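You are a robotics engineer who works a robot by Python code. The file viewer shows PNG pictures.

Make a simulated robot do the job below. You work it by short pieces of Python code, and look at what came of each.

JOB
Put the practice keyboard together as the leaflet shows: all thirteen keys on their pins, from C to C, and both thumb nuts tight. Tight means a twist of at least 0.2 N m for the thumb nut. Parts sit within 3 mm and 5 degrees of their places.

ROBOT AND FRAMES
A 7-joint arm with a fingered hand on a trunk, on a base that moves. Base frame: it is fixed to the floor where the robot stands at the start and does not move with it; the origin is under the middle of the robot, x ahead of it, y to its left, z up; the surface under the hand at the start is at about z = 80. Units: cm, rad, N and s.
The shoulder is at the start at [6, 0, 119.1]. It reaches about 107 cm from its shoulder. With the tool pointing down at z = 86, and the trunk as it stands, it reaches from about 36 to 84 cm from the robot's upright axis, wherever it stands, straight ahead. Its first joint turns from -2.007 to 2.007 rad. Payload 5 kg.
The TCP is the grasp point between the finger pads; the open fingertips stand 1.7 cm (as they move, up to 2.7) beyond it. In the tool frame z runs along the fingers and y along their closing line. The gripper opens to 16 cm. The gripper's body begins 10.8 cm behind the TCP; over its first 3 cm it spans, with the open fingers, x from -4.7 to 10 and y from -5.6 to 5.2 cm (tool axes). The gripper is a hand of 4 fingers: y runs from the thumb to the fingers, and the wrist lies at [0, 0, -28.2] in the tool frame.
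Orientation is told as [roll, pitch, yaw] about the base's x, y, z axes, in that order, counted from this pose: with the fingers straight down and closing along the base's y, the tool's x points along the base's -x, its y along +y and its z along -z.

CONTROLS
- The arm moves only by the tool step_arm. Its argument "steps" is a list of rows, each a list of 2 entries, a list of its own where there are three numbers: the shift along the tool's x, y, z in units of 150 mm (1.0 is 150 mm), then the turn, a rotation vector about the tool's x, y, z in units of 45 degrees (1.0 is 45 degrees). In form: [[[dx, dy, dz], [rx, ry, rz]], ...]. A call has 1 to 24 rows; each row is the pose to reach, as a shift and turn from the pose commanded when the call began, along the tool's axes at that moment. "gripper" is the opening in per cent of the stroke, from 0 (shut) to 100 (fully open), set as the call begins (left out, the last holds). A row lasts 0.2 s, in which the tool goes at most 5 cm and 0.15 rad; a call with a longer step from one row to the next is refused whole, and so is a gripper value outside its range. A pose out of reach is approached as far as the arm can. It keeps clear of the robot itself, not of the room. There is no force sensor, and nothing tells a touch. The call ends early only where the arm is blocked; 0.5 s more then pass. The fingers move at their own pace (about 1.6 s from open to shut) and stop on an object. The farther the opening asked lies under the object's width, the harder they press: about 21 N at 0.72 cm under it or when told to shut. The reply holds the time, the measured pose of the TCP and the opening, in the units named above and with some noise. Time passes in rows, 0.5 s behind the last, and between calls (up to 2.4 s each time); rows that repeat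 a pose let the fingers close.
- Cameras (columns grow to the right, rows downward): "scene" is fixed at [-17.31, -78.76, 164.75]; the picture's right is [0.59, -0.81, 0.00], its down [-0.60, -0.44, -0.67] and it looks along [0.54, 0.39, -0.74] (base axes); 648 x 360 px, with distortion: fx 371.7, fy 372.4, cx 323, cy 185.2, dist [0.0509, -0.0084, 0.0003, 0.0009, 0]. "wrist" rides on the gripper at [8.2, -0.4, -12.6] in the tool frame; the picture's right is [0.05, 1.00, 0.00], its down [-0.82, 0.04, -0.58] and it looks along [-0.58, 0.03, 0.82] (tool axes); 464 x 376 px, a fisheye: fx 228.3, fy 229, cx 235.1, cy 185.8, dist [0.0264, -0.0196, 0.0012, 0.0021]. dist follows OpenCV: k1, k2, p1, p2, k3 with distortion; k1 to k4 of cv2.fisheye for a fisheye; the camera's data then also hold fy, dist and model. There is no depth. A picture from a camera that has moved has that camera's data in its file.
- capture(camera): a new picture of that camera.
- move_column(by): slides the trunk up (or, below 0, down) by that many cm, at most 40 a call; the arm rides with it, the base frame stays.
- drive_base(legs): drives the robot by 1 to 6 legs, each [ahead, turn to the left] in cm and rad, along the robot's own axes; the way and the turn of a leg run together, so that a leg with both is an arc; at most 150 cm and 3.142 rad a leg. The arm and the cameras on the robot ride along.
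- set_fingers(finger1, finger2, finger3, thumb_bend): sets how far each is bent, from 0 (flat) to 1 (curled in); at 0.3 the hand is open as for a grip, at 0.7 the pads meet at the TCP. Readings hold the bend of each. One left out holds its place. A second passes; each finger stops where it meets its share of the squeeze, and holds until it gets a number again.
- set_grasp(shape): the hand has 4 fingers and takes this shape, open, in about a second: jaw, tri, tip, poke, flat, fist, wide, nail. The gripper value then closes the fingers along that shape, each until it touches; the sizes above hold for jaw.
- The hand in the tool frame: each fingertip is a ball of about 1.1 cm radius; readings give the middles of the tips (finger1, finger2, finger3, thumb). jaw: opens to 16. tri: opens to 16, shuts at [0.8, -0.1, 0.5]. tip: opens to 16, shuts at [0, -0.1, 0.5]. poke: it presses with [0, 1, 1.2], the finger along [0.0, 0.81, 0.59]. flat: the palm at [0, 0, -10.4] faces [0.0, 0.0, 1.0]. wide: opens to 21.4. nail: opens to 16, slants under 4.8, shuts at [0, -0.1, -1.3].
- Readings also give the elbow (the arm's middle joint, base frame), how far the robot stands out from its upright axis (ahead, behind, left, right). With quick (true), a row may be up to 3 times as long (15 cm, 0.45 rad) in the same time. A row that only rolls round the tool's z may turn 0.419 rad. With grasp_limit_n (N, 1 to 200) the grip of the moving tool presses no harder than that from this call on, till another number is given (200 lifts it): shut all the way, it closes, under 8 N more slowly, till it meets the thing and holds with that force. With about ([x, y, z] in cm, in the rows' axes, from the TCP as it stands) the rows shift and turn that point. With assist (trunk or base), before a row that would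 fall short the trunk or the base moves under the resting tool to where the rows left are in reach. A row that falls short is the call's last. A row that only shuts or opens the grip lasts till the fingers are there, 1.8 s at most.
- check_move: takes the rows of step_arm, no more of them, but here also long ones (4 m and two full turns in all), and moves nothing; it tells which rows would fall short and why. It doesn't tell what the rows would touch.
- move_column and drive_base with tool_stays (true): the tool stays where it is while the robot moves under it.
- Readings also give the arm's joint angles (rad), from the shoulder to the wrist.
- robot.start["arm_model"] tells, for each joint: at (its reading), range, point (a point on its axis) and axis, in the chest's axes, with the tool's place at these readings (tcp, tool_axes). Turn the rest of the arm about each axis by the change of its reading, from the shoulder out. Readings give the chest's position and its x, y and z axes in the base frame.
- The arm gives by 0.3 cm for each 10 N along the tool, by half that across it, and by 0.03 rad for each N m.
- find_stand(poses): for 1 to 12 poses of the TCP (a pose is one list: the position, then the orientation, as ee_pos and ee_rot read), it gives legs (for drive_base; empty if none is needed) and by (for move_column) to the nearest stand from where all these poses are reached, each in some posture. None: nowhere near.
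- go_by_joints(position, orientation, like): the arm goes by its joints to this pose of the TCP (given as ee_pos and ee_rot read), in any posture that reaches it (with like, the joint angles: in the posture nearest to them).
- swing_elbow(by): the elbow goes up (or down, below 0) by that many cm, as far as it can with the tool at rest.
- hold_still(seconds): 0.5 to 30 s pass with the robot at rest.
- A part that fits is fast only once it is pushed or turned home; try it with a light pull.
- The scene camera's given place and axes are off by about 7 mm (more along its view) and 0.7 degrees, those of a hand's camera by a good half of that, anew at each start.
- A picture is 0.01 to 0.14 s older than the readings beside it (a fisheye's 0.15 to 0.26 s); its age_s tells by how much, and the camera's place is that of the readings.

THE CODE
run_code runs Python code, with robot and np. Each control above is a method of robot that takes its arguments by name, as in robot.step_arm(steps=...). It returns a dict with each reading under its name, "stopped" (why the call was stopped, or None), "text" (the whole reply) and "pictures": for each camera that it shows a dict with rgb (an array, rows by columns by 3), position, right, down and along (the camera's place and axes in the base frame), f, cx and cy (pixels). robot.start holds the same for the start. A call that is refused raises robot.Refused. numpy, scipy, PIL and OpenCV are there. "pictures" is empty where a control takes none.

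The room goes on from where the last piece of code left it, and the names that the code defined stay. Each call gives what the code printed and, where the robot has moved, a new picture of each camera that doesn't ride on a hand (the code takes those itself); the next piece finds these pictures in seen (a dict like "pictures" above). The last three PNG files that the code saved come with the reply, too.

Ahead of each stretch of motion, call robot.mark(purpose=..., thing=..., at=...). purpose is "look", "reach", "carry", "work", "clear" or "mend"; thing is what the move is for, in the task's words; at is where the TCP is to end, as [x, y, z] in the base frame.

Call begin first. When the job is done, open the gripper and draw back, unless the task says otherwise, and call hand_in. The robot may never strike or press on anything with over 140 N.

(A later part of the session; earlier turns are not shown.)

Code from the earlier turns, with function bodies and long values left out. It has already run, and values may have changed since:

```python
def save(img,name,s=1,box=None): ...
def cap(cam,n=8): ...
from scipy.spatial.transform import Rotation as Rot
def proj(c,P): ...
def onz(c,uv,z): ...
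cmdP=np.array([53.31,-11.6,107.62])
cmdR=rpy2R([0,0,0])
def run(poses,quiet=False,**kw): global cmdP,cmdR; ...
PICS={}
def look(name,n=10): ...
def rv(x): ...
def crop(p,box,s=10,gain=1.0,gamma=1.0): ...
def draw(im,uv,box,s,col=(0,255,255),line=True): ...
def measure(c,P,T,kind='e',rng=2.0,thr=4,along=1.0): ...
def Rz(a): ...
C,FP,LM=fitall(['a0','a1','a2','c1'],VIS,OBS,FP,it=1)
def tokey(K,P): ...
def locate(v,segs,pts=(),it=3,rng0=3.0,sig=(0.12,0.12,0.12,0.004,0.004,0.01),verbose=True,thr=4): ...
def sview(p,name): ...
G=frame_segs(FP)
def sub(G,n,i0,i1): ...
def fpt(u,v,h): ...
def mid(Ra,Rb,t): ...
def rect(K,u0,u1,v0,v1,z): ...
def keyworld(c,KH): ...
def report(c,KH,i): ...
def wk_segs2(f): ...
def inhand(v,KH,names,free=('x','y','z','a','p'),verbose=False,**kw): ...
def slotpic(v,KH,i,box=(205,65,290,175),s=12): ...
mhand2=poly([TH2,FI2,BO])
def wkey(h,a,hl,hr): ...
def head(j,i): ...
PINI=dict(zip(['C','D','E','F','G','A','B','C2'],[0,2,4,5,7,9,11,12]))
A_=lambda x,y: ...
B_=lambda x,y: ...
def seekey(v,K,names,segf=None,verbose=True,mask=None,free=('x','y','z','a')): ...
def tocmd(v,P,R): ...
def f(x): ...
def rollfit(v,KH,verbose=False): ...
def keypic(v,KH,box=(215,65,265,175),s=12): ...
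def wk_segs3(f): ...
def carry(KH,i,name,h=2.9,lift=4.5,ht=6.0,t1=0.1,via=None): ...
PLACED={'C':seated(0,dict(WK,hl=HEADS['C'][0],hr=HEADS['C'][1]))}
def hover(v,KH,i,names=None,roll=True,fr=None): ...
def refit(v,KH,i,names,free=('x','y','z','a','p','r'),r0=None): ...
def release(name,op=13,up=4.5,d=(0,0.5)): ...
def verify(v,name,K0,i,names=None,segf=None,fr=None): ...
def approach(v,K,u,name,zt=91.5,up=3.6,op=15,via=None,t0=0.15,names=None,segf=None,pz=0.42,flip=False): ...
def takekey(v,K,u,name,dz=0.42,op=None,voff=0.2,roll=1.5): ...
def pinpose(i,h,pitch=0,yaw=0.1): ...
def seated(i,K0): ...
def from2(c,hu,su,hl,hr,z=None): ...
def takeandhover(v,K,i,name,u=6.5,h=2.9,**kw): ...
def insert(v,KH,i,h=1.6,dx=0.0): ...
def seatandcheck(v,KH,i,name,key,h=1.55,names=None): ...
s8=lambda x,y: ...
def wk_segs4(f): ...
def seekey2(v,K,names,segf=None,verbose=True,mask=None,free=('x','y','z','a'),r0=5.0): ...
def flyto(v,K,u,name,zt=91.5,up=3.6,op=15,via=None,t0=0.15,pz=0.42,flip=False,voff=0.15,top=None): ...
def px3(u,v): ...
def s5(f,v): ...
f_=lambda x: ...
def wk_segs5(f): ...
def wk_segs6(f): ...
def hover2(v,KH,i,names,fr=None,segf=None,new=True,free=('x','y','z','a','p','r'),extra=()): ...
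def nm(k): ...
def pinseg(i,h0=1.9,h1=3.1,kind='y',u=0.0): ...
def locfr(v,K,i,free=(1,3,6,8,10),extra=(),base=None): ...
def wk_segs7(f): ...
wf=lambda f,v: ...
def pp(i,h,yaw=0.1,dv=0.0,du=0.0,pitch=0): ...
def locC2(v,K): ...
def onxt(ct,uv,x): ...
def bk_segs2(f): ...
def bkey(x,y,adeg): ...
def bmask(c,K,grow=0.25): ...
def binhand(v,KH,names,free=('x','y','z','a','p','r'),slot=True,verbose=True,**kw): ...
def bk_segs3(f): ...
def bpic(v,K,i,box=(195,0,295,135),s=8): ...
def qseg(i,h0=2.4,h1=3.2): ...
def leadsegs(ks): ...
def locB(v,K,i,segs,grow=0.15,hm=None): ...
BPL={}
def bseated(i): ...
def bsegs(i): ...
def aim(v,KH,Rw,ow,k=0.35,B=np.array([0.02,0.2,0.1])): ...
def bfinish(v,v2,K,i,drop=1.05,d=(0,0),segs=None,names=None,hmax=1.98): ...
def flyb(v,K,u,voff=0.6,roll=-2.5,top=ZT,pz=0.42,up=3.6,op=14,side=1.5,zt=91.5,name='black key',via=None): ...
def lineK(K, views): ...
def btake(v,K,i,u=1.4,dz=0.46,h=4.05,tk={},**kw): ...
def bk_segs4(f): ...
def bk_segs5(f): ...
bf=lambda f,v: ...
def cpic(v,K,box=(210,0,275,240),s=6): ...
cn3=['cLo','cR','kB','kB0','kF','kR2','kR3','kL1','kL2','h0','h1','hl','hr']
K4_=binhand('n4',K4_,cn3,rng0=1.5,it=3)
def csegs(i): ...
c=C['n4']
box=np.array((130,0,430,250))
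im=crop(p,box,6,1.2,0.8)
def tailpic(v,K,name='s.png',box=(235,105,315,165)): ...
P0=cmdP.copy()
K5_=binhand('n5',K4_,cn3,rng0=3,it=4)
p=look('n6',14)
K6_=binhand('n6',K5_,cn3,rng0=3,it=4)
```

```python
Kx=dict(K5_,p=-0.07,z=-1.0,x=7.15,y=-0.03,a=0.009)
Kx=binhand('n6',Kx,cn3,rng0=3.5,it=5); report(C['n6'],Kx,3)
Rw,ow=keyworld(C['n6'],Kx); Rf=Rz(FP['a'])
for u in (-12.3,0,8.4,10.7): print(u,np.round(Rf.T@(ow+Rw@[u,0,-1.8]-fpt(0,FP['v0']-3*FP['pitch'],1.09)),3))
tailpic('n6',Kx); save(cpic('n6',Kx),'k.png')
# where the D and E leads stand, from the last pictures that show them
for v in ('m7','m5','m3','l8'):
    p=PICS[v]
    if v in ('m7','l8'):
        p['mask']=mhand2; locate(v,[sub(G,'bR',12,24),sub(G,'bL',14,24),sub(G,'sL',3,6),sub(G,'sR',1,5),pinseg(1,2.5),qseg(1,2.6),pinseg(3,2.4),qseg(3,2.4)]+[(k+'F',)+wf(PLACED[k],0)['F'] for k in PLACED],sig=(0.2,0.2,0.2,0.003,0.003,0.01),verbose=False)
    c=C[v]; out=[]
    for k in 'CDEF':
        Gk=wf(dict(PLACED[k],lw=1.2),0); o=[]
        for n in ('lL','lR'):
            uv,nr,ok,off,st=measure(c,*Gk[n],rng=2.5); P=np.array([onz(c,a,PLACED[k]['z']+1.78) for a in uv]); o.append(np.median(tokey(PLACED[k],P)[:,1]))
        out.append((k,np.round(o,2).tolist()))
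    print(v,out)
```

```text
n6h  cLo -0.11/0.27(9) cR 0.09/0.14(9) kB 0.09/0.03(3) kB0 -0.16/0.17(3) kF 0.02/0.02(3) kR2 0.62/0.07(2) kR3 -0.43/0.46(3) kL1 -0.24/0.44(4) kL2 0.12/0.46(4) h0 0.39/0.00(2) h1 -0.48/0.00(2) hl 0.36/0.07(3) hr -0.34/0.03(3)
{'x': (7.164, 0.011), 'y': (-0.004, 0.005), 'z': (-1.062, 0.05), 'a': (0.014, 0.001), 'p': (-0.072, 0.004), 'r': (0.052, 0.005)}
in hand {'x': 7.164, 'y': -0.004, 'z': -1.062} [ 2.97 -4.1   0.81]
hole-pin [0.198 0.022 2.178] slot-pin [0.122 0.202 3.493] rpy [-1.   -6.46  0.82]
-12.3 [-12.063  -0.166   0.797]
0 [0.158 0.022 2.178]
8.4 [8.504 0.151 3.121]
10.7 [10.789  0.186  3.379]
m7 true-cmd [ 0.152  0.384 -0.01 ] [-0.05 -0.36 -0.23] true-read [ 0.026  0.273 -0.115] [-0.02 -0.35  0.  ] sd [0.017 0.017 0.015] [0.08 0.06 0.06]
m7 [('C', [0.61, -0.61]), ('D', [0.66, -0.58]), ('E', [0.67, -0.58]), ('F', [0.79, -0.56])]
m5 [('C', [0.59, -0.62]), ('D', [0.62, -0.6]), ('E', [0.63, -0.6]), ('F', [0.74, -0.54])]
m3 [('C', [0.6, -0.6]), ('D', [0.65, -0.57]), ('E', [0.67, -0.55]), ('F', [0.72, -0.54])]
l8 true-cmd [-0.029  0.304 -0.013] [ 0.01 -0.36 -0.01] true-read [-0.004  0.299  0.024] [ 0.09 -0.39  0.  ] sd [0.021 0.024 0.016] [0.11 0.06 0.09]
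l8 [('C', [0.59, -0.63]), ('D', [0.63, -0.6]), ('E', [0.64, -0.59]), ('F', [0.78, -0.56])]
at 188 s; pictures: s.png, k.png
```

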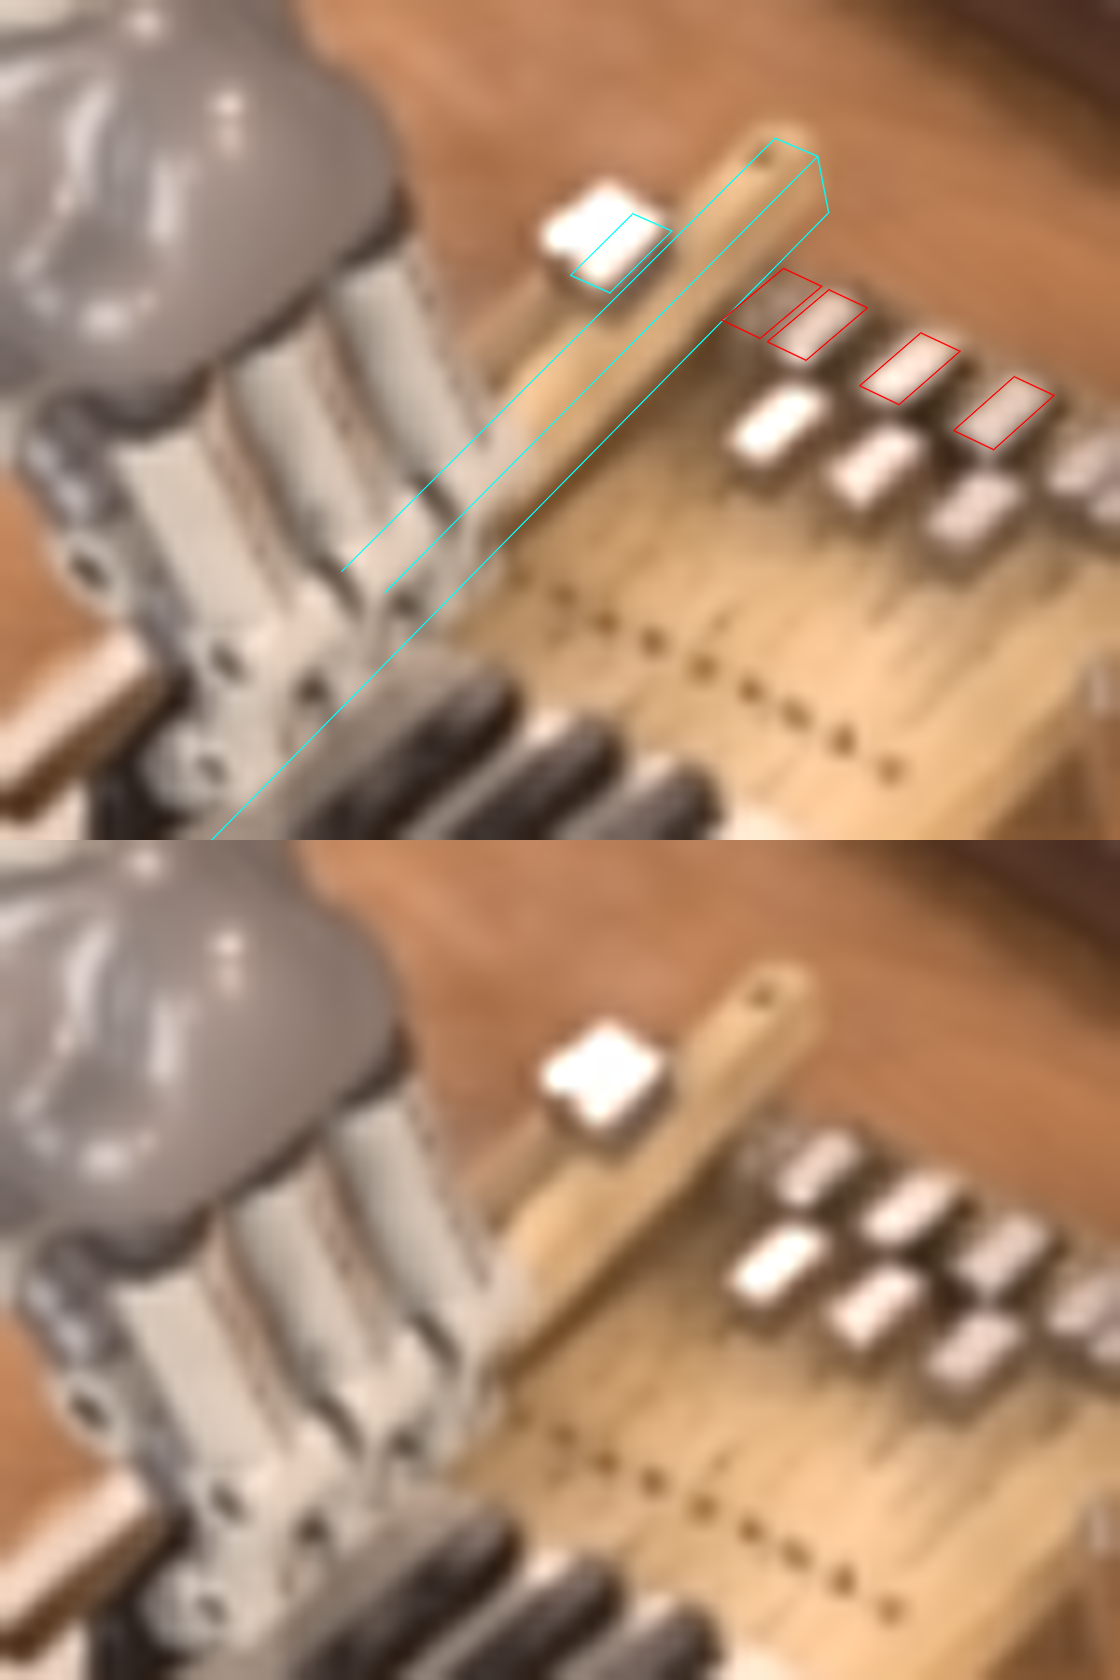

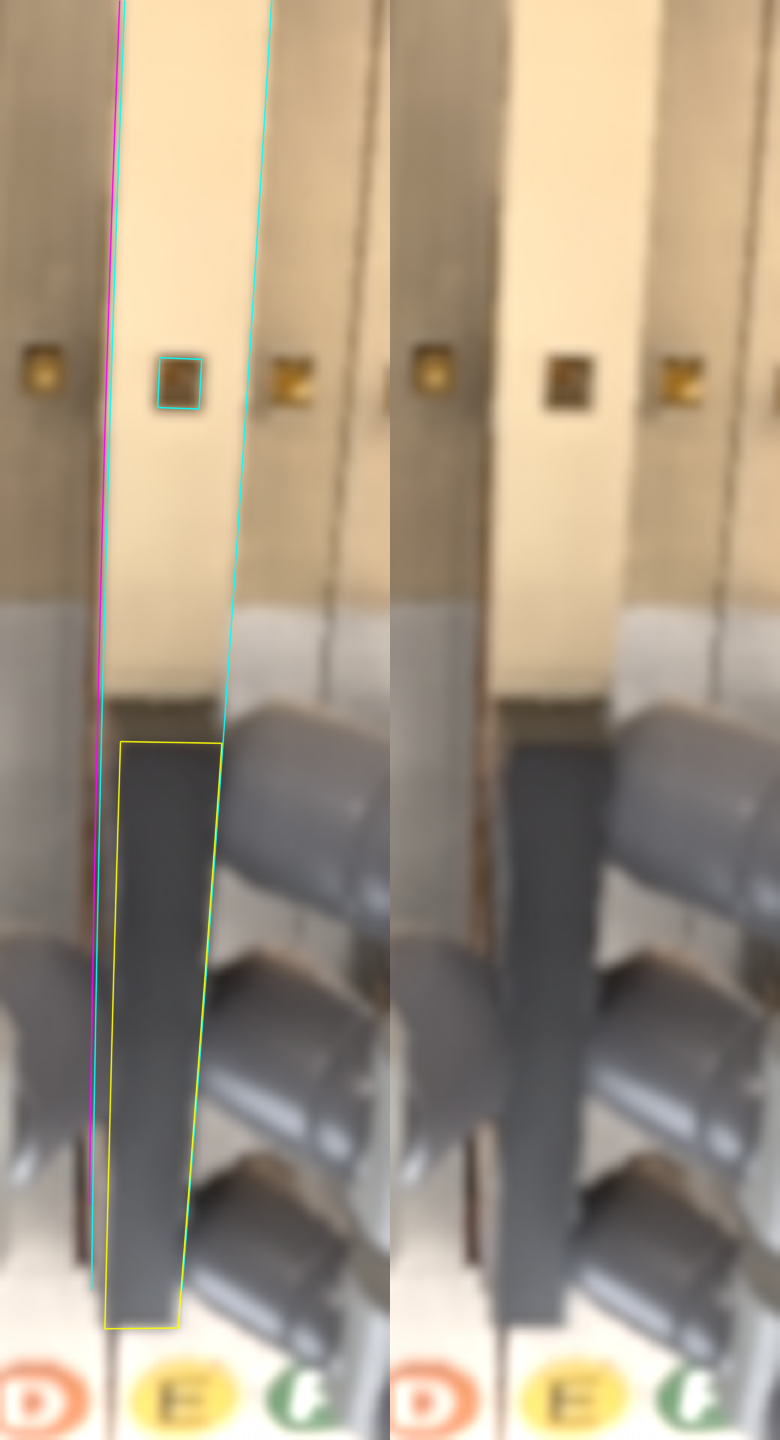

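```python
Kq=dict(Kx); Kq['p']-=0.02; Kq['z']+=0.2; Kq['a']=0.009; Kq['r']=np.radians(3.6)
P,R=aim('n6',Kq,*pp(3,2.95,-0.2,0.0,pitch=-4.6),k=0.8); print(P-cmdP,np.degrees(Rot.from_matrix(R@cmdR.T).as_rotvec()))
robot.mark(purpose='mend',thing='black key',at=list(map(float,P)))
run([((P+cmdP)/2,mid(cmdR,R,0.5)),(P,R)])
p=look('n7',14); K7_=binhand('n7',dict(Kx,p=Kx['p']+0.015,z=Kx['z']-0.1),cn3,rng0=3,it=5); a,b=locB('n7',K7_,3,csegs(3))
Rw,ow=keyworld(C['n7'],K7_)
for u in (-12.3,0,8.4,10.7): print(u,np.round(Rf.T@(ow+Rw@[u,0,-1.8]-fpt(0,FP['v0']-3*FP['pitch'],1.09)),3))
tailpic('n7',K7_); save(cpic('n7',K7_),'k.png')
```

```text
[-0.10267848  0.02508816  0.92445533] [ 0.40484267  2.88563507 -0.87492894]
t 188.4 pos [37.9, -11.89, 88.56] rot [  3.78  -1.03 179.85] open 0.74 stop None | err [-0.06 -0.05  0.23] [ 0.17 -0.18  0.08] q [-0.225, 0.469, -0.555, 2.443, 0.445, 0.391, 0.674]
n7h  cLo -0.09/0.19(9) cR 0.07/0.18(9) kB 0.08/0.23(3) kB0 -0.14/0.07(3) kF 0.03/0.06(3) kR2 0.73/0.18(2) kR3 -0.45/0.37(3) kL1 -0.10/0.49(5) kL2 -0.48/0.59(3) h0 0.37/0.02(2) h1 -0.65/0.06(2) hl 0.48/0.02(3) hr -0.15/0.08(3)
{'x': (7.158, 0.012), 'y': (0.018, 0.005), 'z': (-1.208, 0.056), 'a': (0.016, 0.002), 'p': (-0.058, 0.005), 'r': (0.054, 0.005)}
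in hand {'x': 7.158, 'y': 0.018, 'z': -1.208} [ 3.07 -3.33  0.92]
 bL -0.46/0.30(11) bR 1.09/0.06(3) sR 0.34/0.33(5) Cw 0.67/0.11(3) CF 0.47/0.10(4) Dw -0.16/0.14(3) DF 0.20/0.32(4) Ew -0.02/0.20(3) EF -0.31/0.10(4) Fw 0.03/0.04(3) Gw -0.03/0.10(3) Aw -0.27/0.31(3) Bw 0.71/0.00(1) C2w - Cl 0.30/0.12(5) Ct -0.02/0.13(7) Dl 0.40/0.25(4) Dt 0.14/0.13(7) g4 -0.03/0.17(5) g5 -0.02/0.12(5) g6 -0.02/0.13(5) g7 -0.04/0.09(5) g8 -0.02/0.08(5) g9 -0.03/0.11(5) g10 -0.16/0.12(5) g11 0.04/0.10(5)
n7 true-cmd [ 0.065  0.361 -0.072] [ 0.3  -0.64 -0.32] true-read [ 0.047  0.362 -0.224] [ 0.13 -0.46 -0.39] sd [0.012 0.013 0.013] [0.1  0.09 0.06]
hole-pin [0.026 0.103 2.561] slot-pin [0.013 0.098 3.11 ] rpy [-0.58 -2.69 -0.04]
-12.3 [-12.3     0.109   1.984]
0 [-0.014  0.103  2.561]
8.4 [8.377 0.099 2.955]
10.7 [10.674  0.098  3.063]
at 188 s; pictures: scene, s.png, k.png
```

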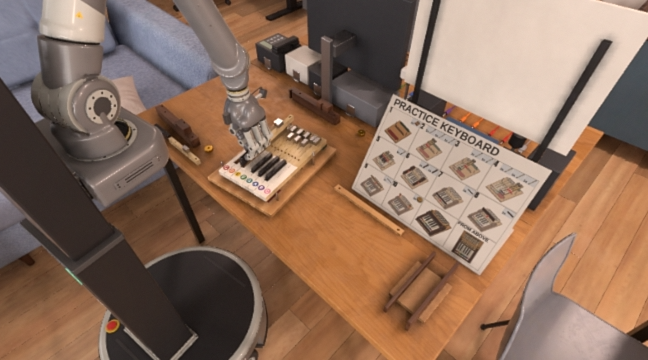

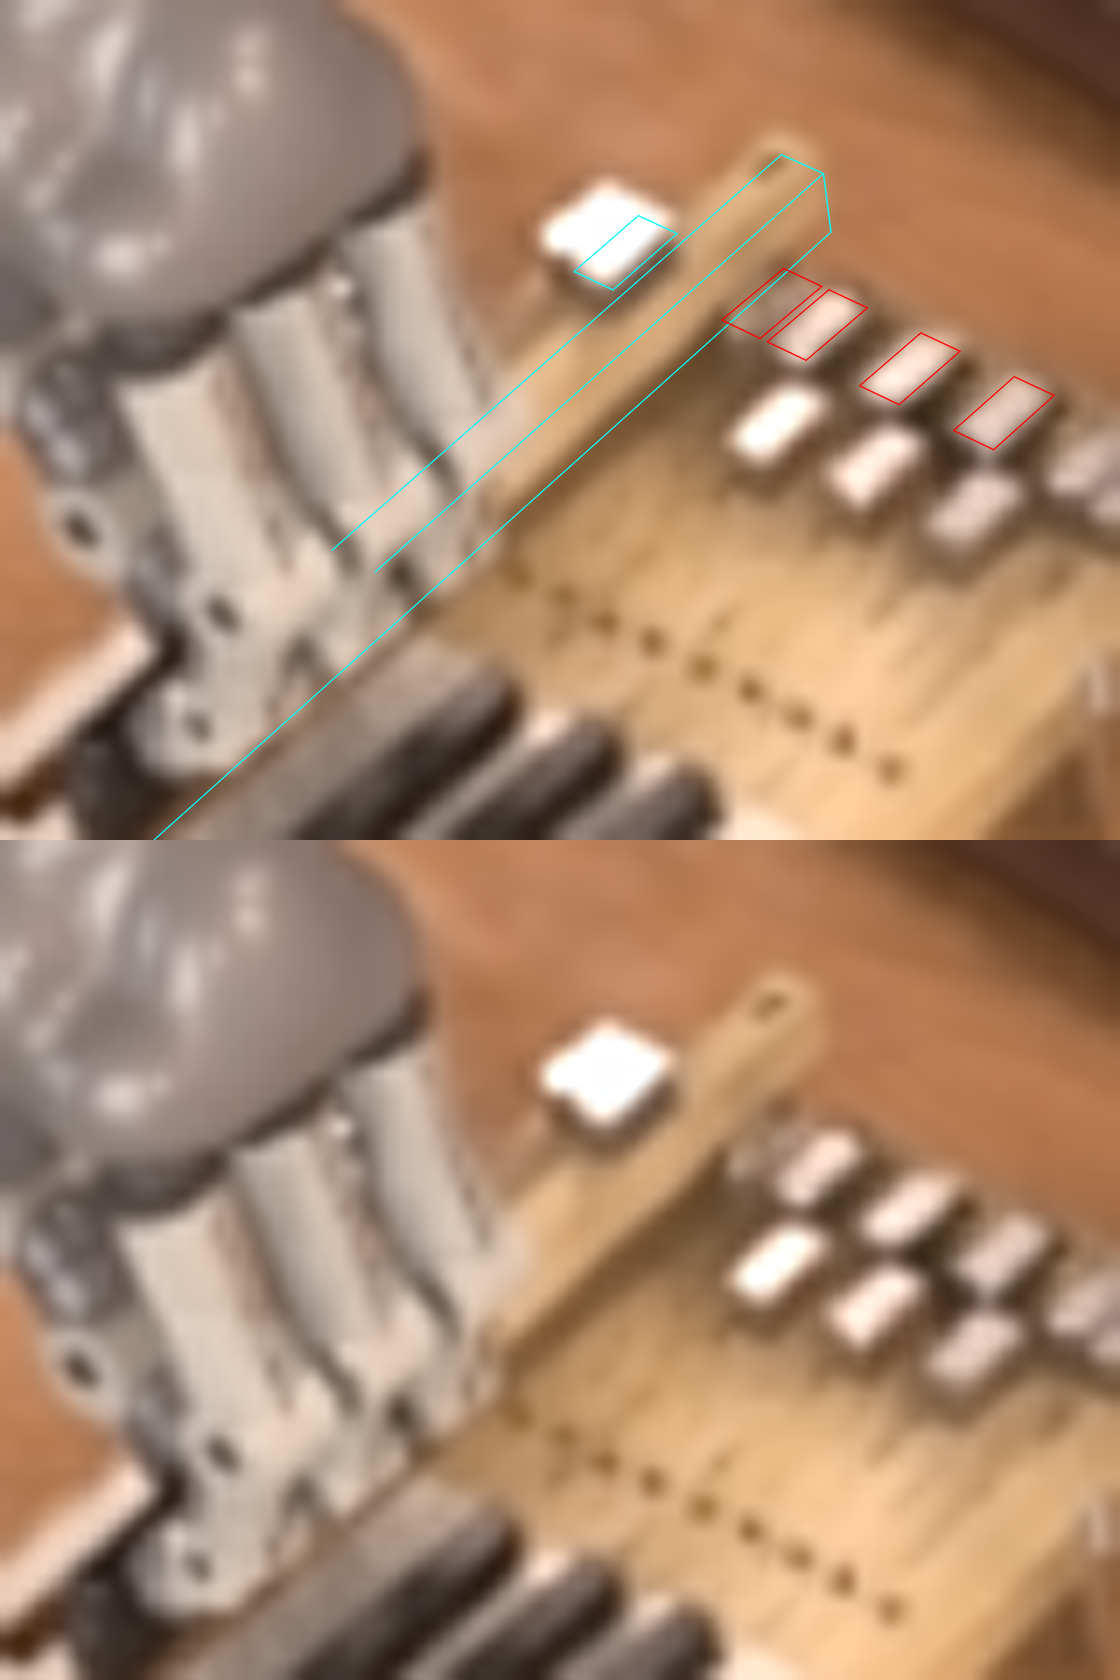

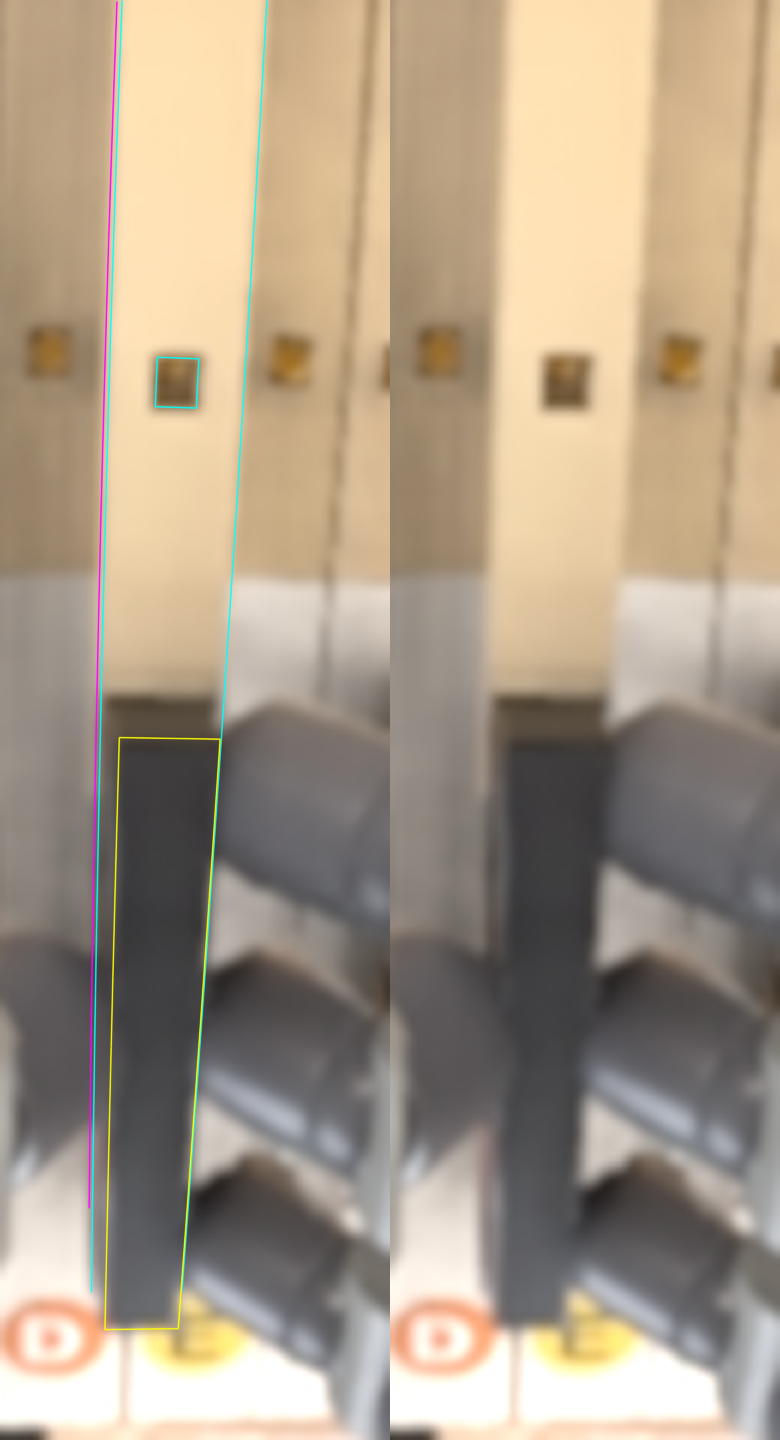

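```python
Kq=dict(K7_); Kq['p']-=0.02; Kq['z']+=0.2; Kq['r']=np.radians(3.6)
P,R=aim('n7',Kq,*pp(3,2.8,-0.1,-0.03,pitch=-2.2),k=0.7); print(P-cmdP,np.degrees(Rot.from_matrix(R@cmdR.T).as_rotvec()))
run([(P,R)])
def cshow(v,K0):
    p=look(v,14); K=binhand(v,K0,cn3,rng0=3,it=5,verbose=False); a,b=locB(v,K,3 if 3 not in BPL else 1,csegs(3 if 3 not in BPL else 1))
    Rw,ow=keyworld(C[v],K)
    for u in (-12.3,0,8.4,11.7): print(u,np.round(Rf.T@(ow+Rw@[u,0,-1.8]-fpt(0,FP['v0']-(3 if 3 not in BPL else 1)*FP['pitch'],1.09)),3))
    tailpic(v,K); save(cpic(v,K),'k.png'); return K
K8_=cshow('n8',K7_)
```

```text
[ 0.03631394 -0.10861762  0.19158397] [ 0.06818723  1.47033582 -0.21664346]
t 189.8 pos [38.04, -11.86, 88.72] rot [  3.84  -2.29 179.74] open 0.73 stop None | err [0.05 0.09 0.2 ] [ 0.05 -0.39  0.18] q [-0.253, 0.482, -0.581, 2.426, 0.414, 0.428, 0.695]
in hand {'x': 7.159, 'y': 0.004, 'z': -1.083} [ 2.7  -4.26  0.8 ]
 bL -0.42/0.24(11) bR 0.70/0.07(5) sR -0.09/0.46(4) Cw 0.32/0.15(3) CF 0.37/0.14(4) Dw 0.36/0.10(3) DF 0.05/0.50(4) Ew -0.15/0.04(2) EF -0.19/0.15(4) Fw -0.17/0.09(3) Gw -0.49/0.08(3) Aw -0.45/0.21(3) Bw 0.72/0.06(2) C2w - Cl 0.53/0.11(6) Ct 0.38/0.06(7) Dl -0.07/0.36(5) Dt -0.47/0.19(7) g4 0.18/0.13(5) g5 0.18/0.14(5) g6 0.08/0.10(5) g7 0.03/0.08(5) g8 -0.01/0.06(5) g9 -0.11/0.15(5) g10 -0.32/0.14(5) g11 -0.20/0.12(5)
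n8 true-cmd [ 0.047  0.411 -0.086] [ 0.05 -0.48 -0.18] true-read [-0.019  0.286 -0.206] [-0.01 -0.09 -0.36] sd [0.013 0.013 0.014] [0.09 0.08 0.06]
hole-pin [-0.011  0.008  2.661] slot-pin [-0.018 -0.024  3.069] rpy [-1.12 -2.   -0.18]
-12.3 [-12.343   0.042   2.232]
0 [-0.051  0.008  2.661]
8.4 [ 8.344 -0.015  2.954]
11.7 [11.642 -0.024  3.069]
at 190 s; pictures: scene, s.png, k.png
```

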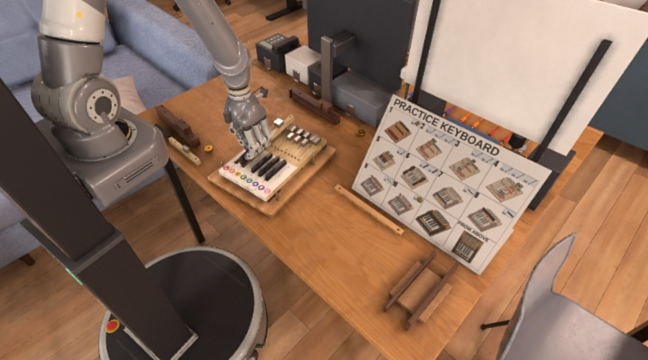

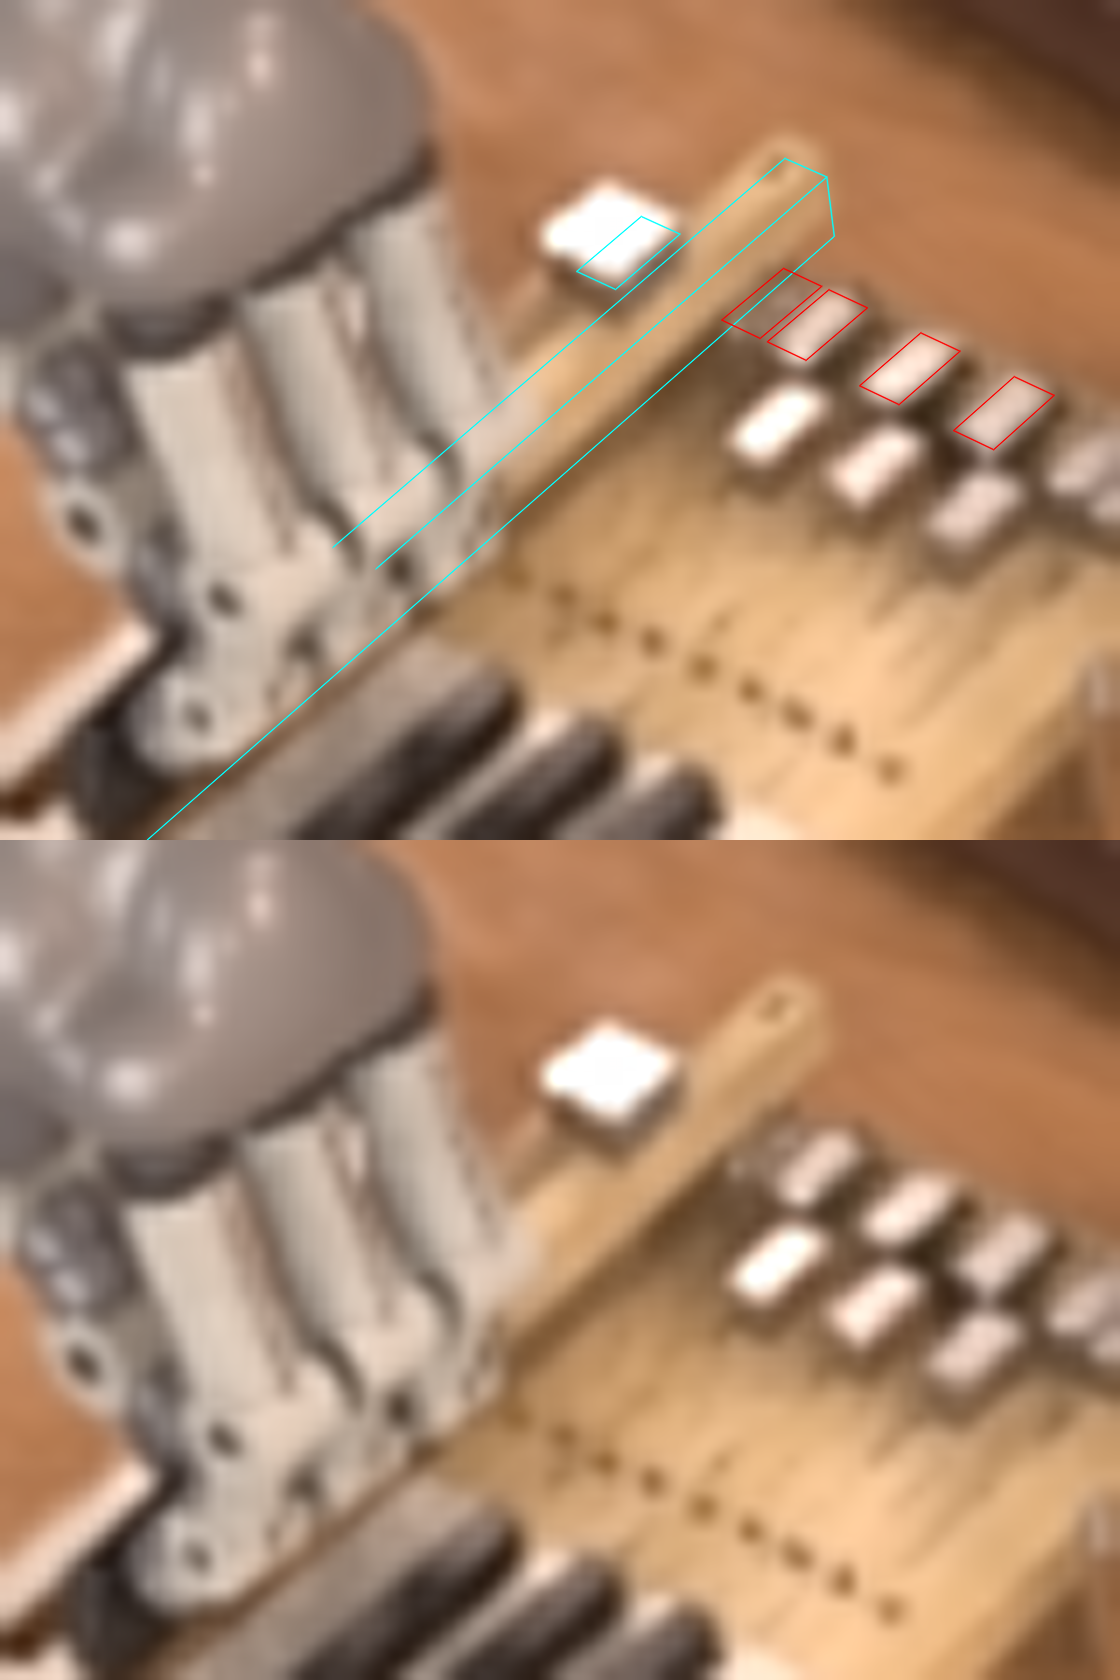

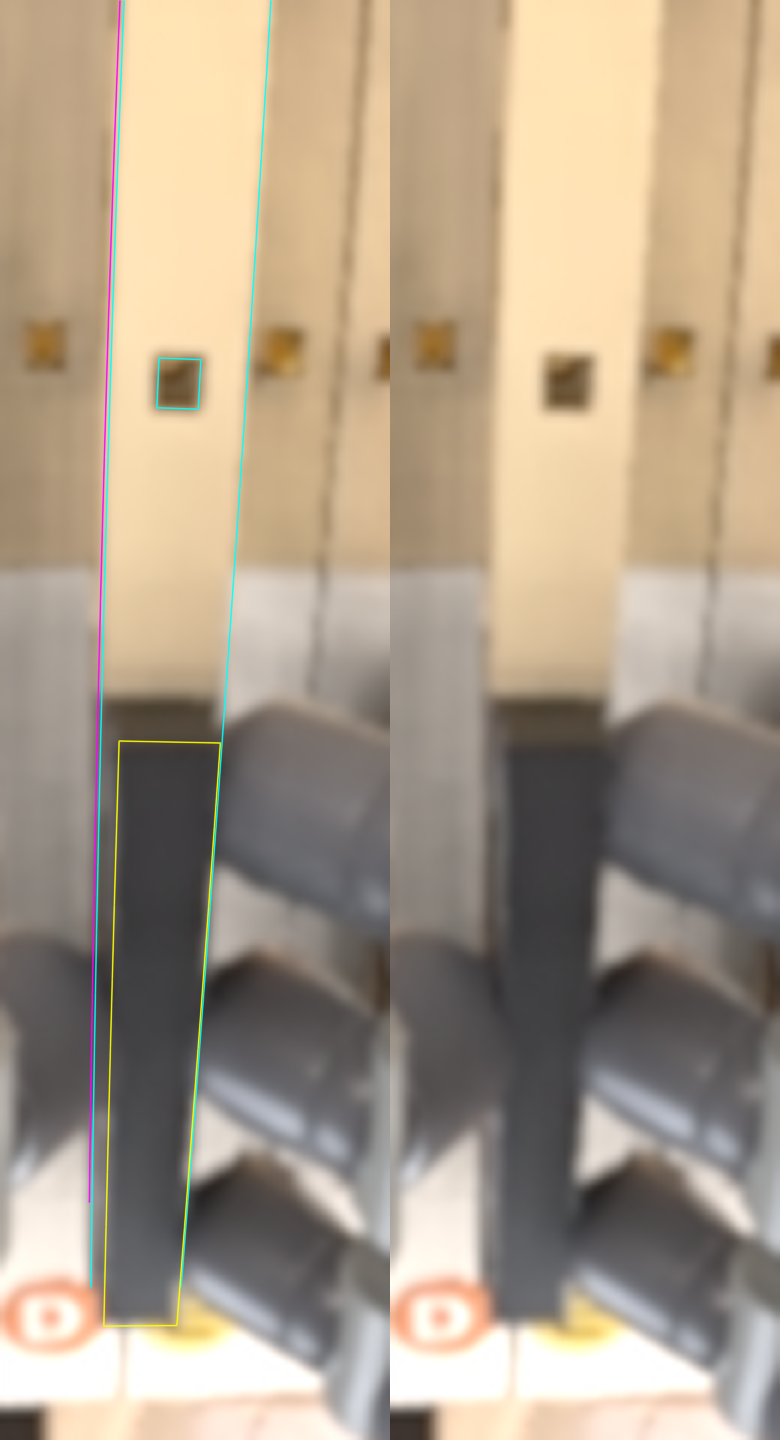

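```python
Kq=dict(K8_); Kq['p']=np.radians(-3.0); Kq['z']=-1.22; Kq['r']=np.radians(3.6); Kq['a']=0.011
P,R=aim('n8',Kq,*pp(3,3.2,-0.1,-0.02,pitch=-2.6),k=0.7); print(P-cmdP,np.degrees(Rot.from_matrix(R@cmdR.T).as_rotvec()))
run([(P,R)])
K9_=cshow('n9',Kq)
```

```text
[-0.03893818 -0.04483777  0.38977087] [ 0.20540313 -1.9613773   0.2878661 ]
t 190.6 pos [37.94, -11.86, 88.99] rot [  3.61  -0.69 179.79] open 0.68 stop None | err [-0.02  0.13  0.08] [ 0.07 -0.03 -0.06] q [-0.229, 0.456, -0.562, 2.45, 0.442, 0.389, 0.675]
in hand {'x': 7.164, 'y': -0.111, 'z': -1.318} [ 3.31 -2.2  -0.4 ]
 bL -0.50/0.22(11) bR 1.01/0.07(4) sR 0.36/0.35(5) Cw 0.60/0.25(3) CF 0.48/0.15(4) Dw -0.05/0.16(3) DF 0.16/0.16(4) Ew -0.13/0.25(2) EF -0.41/0.13(4) Fw 0.10/0.10(3) Gw -0.11/0.10(3) Aw -0.30/0.24(3) Bw 1.08/0.00(1) C2w - Cl 0.26/0.11(6) Ct 0.00/0.13(7) Dl 0.46/0.22(5) Dt 0.14/0.15(7) g4 -0.14/0.16(5) g5 -0.03/0.09(5) g6 0.01/0.14(5) g7 -0.03/0.08(5) g8 -0.01/0.08(5) g9 -0.07/0.11(5) g10 -0.19/0.14(5) g11 0.01/0.11(5)
n9 true-cmd [-0.     0.373 -0.247] [ 0.14 -0.13 -0.48] true-read [ 0.003  0.213 -0.251] [ 0.07 -0.09 -0.42] sd [0.012 0.013 0.013] [0.1  0.08 0.06]
hole-pin [-0.075 -0.172  2.861] slot-pin [-0.084 -0.479  3.193] rpy [-0.25 -1.62 -1.51]
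-12.3 [-12.406   0.152   2.513]
0 [-0.115 -0.172  2.861]
8.4 [ 8.278 -0.392  3.099]
11.7 [11.576 -0.479  3.193]
at 191 s; pictures: scene, s.png, k.png
```

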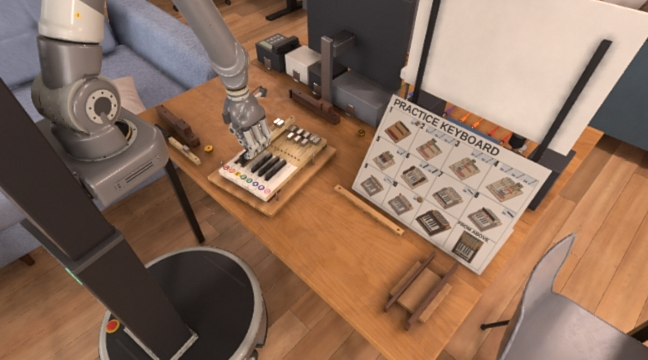

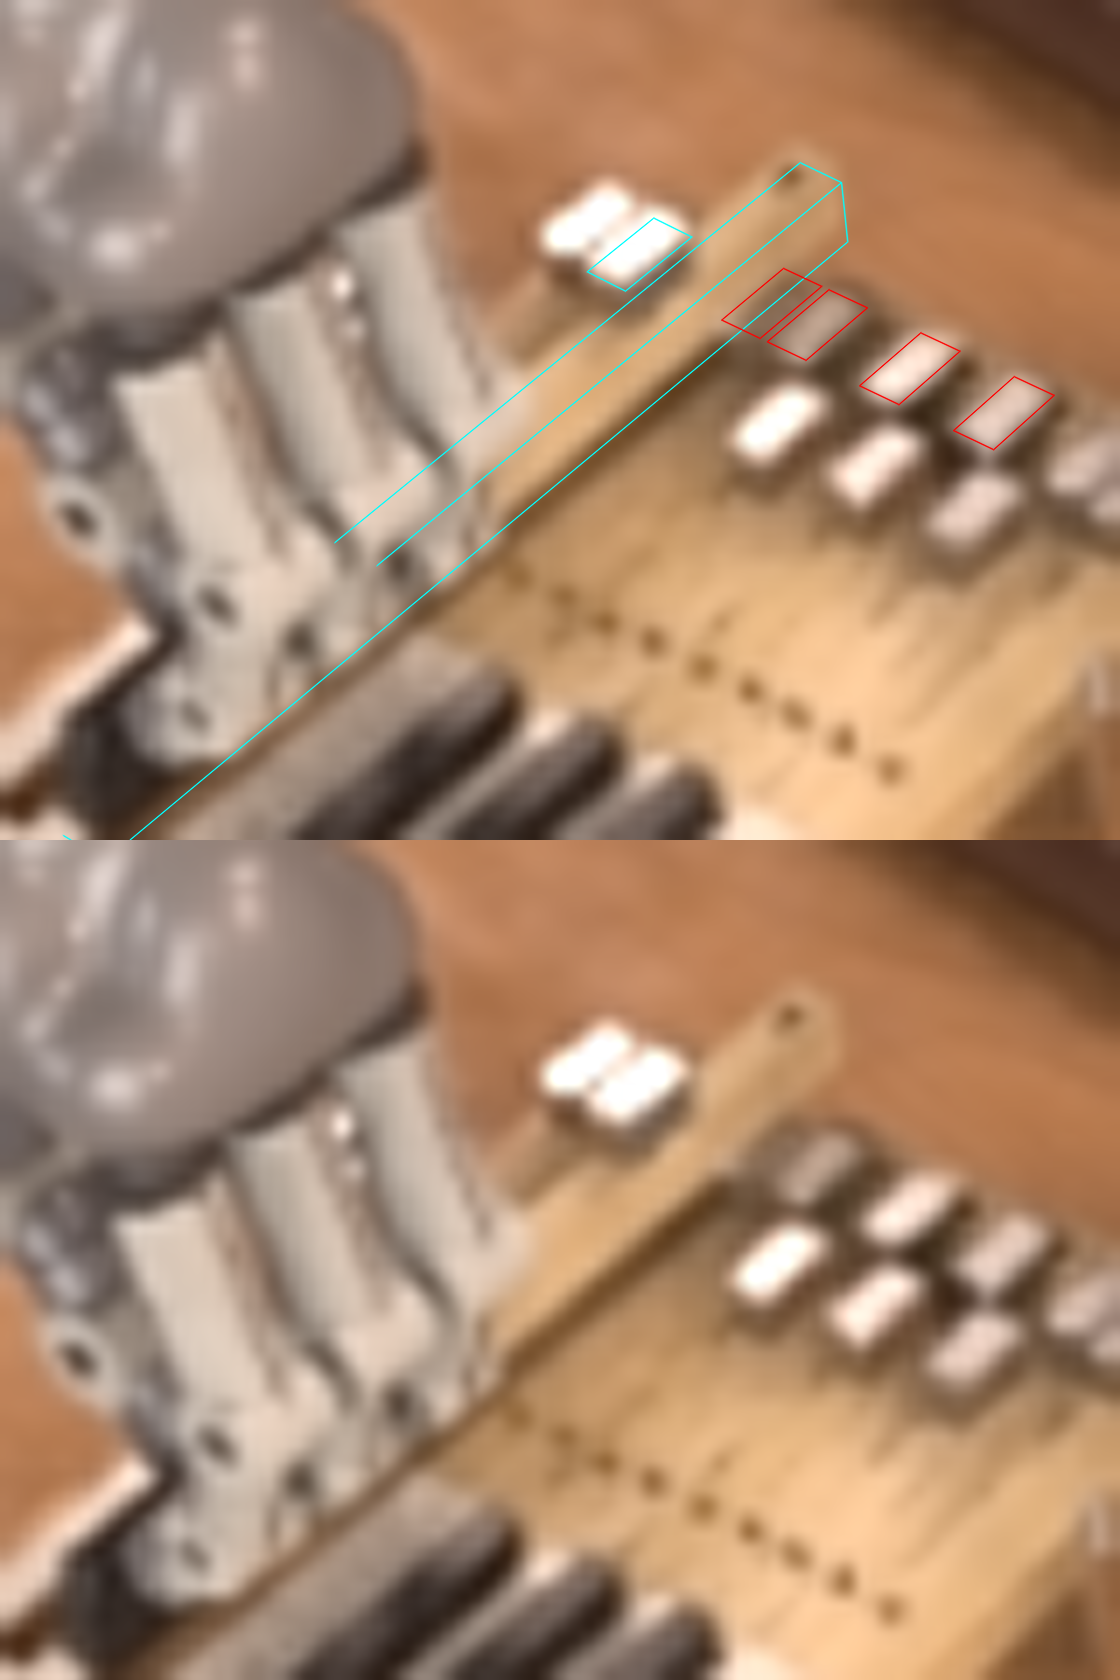

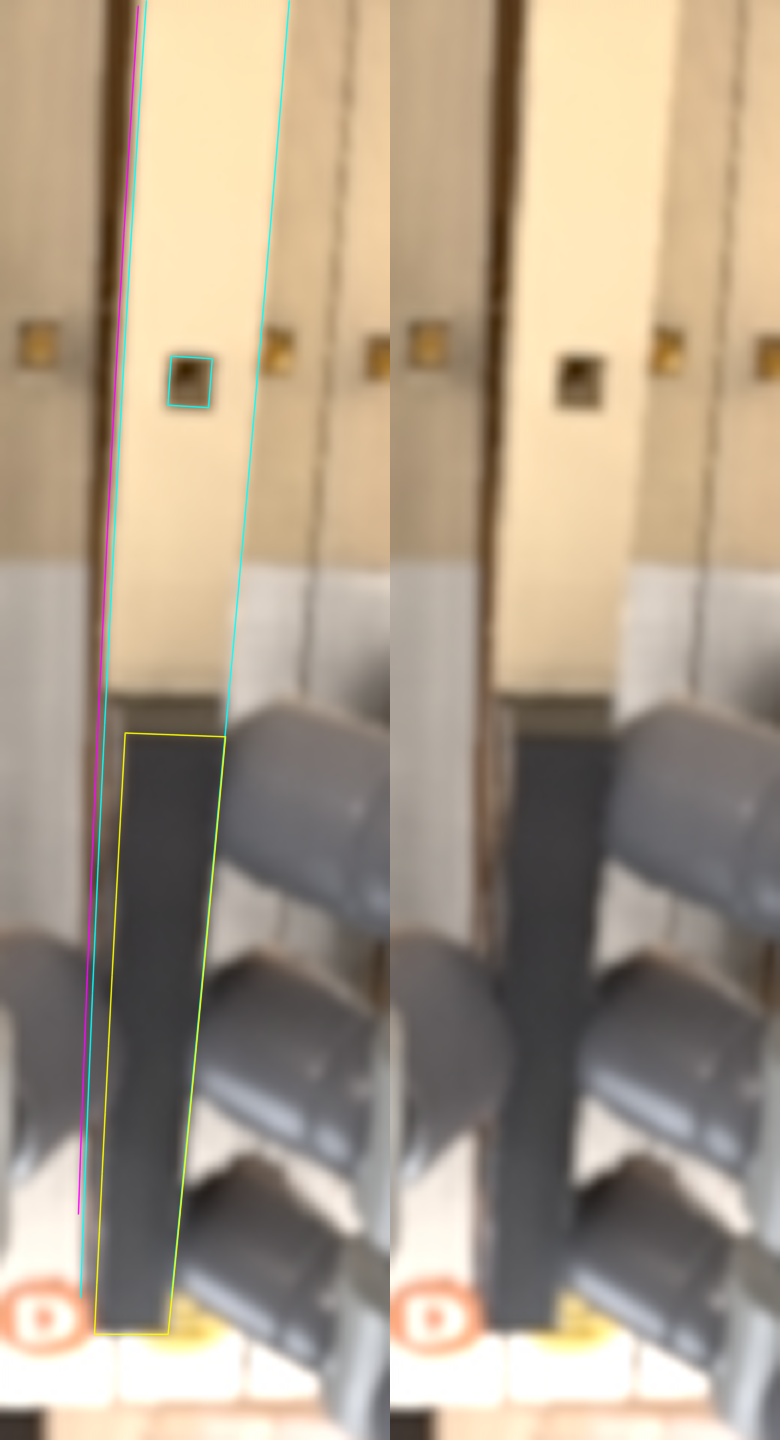

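```python
Kq=dict(K9_); Kq['p']=np.radians(-2.0); Kq['z']=-1.345; Kq['r']=np.radians(3.5)
P,R=aim('n9',Kq,*pp(3,3.3,-0.05,-0.01,pitch=-1.0),k=1.0); print(P-cmdP,np.degrees(Rot.from_matrix(R@cmdR.T).as_rotvec()))
run([(np.r_[cmdP[:2],P[2]],mid(cmdR,R,0.3)),(P,R)])
K10_=cshow('n10',Kq)
```

```text
[ 0.09964554 -0.03840603  0.51944878] [0.04098742 0.42892149 1.4684231 ]
t 191.5 pos [37.93, -11.93, 89.52] rot [   3.72   -0.8  -178.59] open 0.68 stop None | err [-0.13  0.1   0.09] [-0.08 -0.35  0.09] q [-0.244, 0.443, -0.579, 2.445, 0.407, 0.41, 0.67]
in hand {'x': 7.152, 'y': -0.119, 'z': -1.388} [ 3.31 -1.88 -0.47]
 bL -0.46/0.16(11) bR 0.99/0.06(4) sR 0.42/0.24(4) Cw 0.23/0.09(3) CF 0.71/0.09(4) Dw 0.18/0.18(3) DF -0.01/0.29(4) Ew 0.11/0.00(1) EF -0.33/0.09(4) Fw -0.74/0.21(3) Gw 0.06/0.13(3) Aw -0.36/0.31(3) Bw 0.92/0.11(3) C2w - Cl 0.22/0.06(6) Ct -0.01/0.08(7) Dl 0.41/0.16(5) Dt 0.23/0.14(7) g4 -0.11/0.21(5) g5 -0.03/0.09(5) g6 -0.04/0.11(5) g7 -0.05/0.04(5) g8 -0.08/0.04(5) g9 -0.07/0.08(5) g10 -0.16/0.10(5) g11 0.05/0.06(5)
n10 true-cmd [ 0.002  0.326 -0.267] [ 0.15 -0.32 -0.35] true-read [ 0.055  0.237 -0.236] [ 0.23  0.03 -0.44] sd [0.014 0.015 0.015] [0.11 0.09 0.06]
hole-pin [-0.004 -0.068  3.261] slot-pin [-0.006 -0.066  3.48 ] rpy [-0.19 -1.07  0.01]
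-12.3 [-12.342  -0.07    3.032]
0 [-0.044 -0.068  3.261]
8.4 [ 8.355 -0.067  3.418]
11.7 [11.654 -0.066  3.48 ]
at 191 s; pictures: scene, s.png, k.png
```

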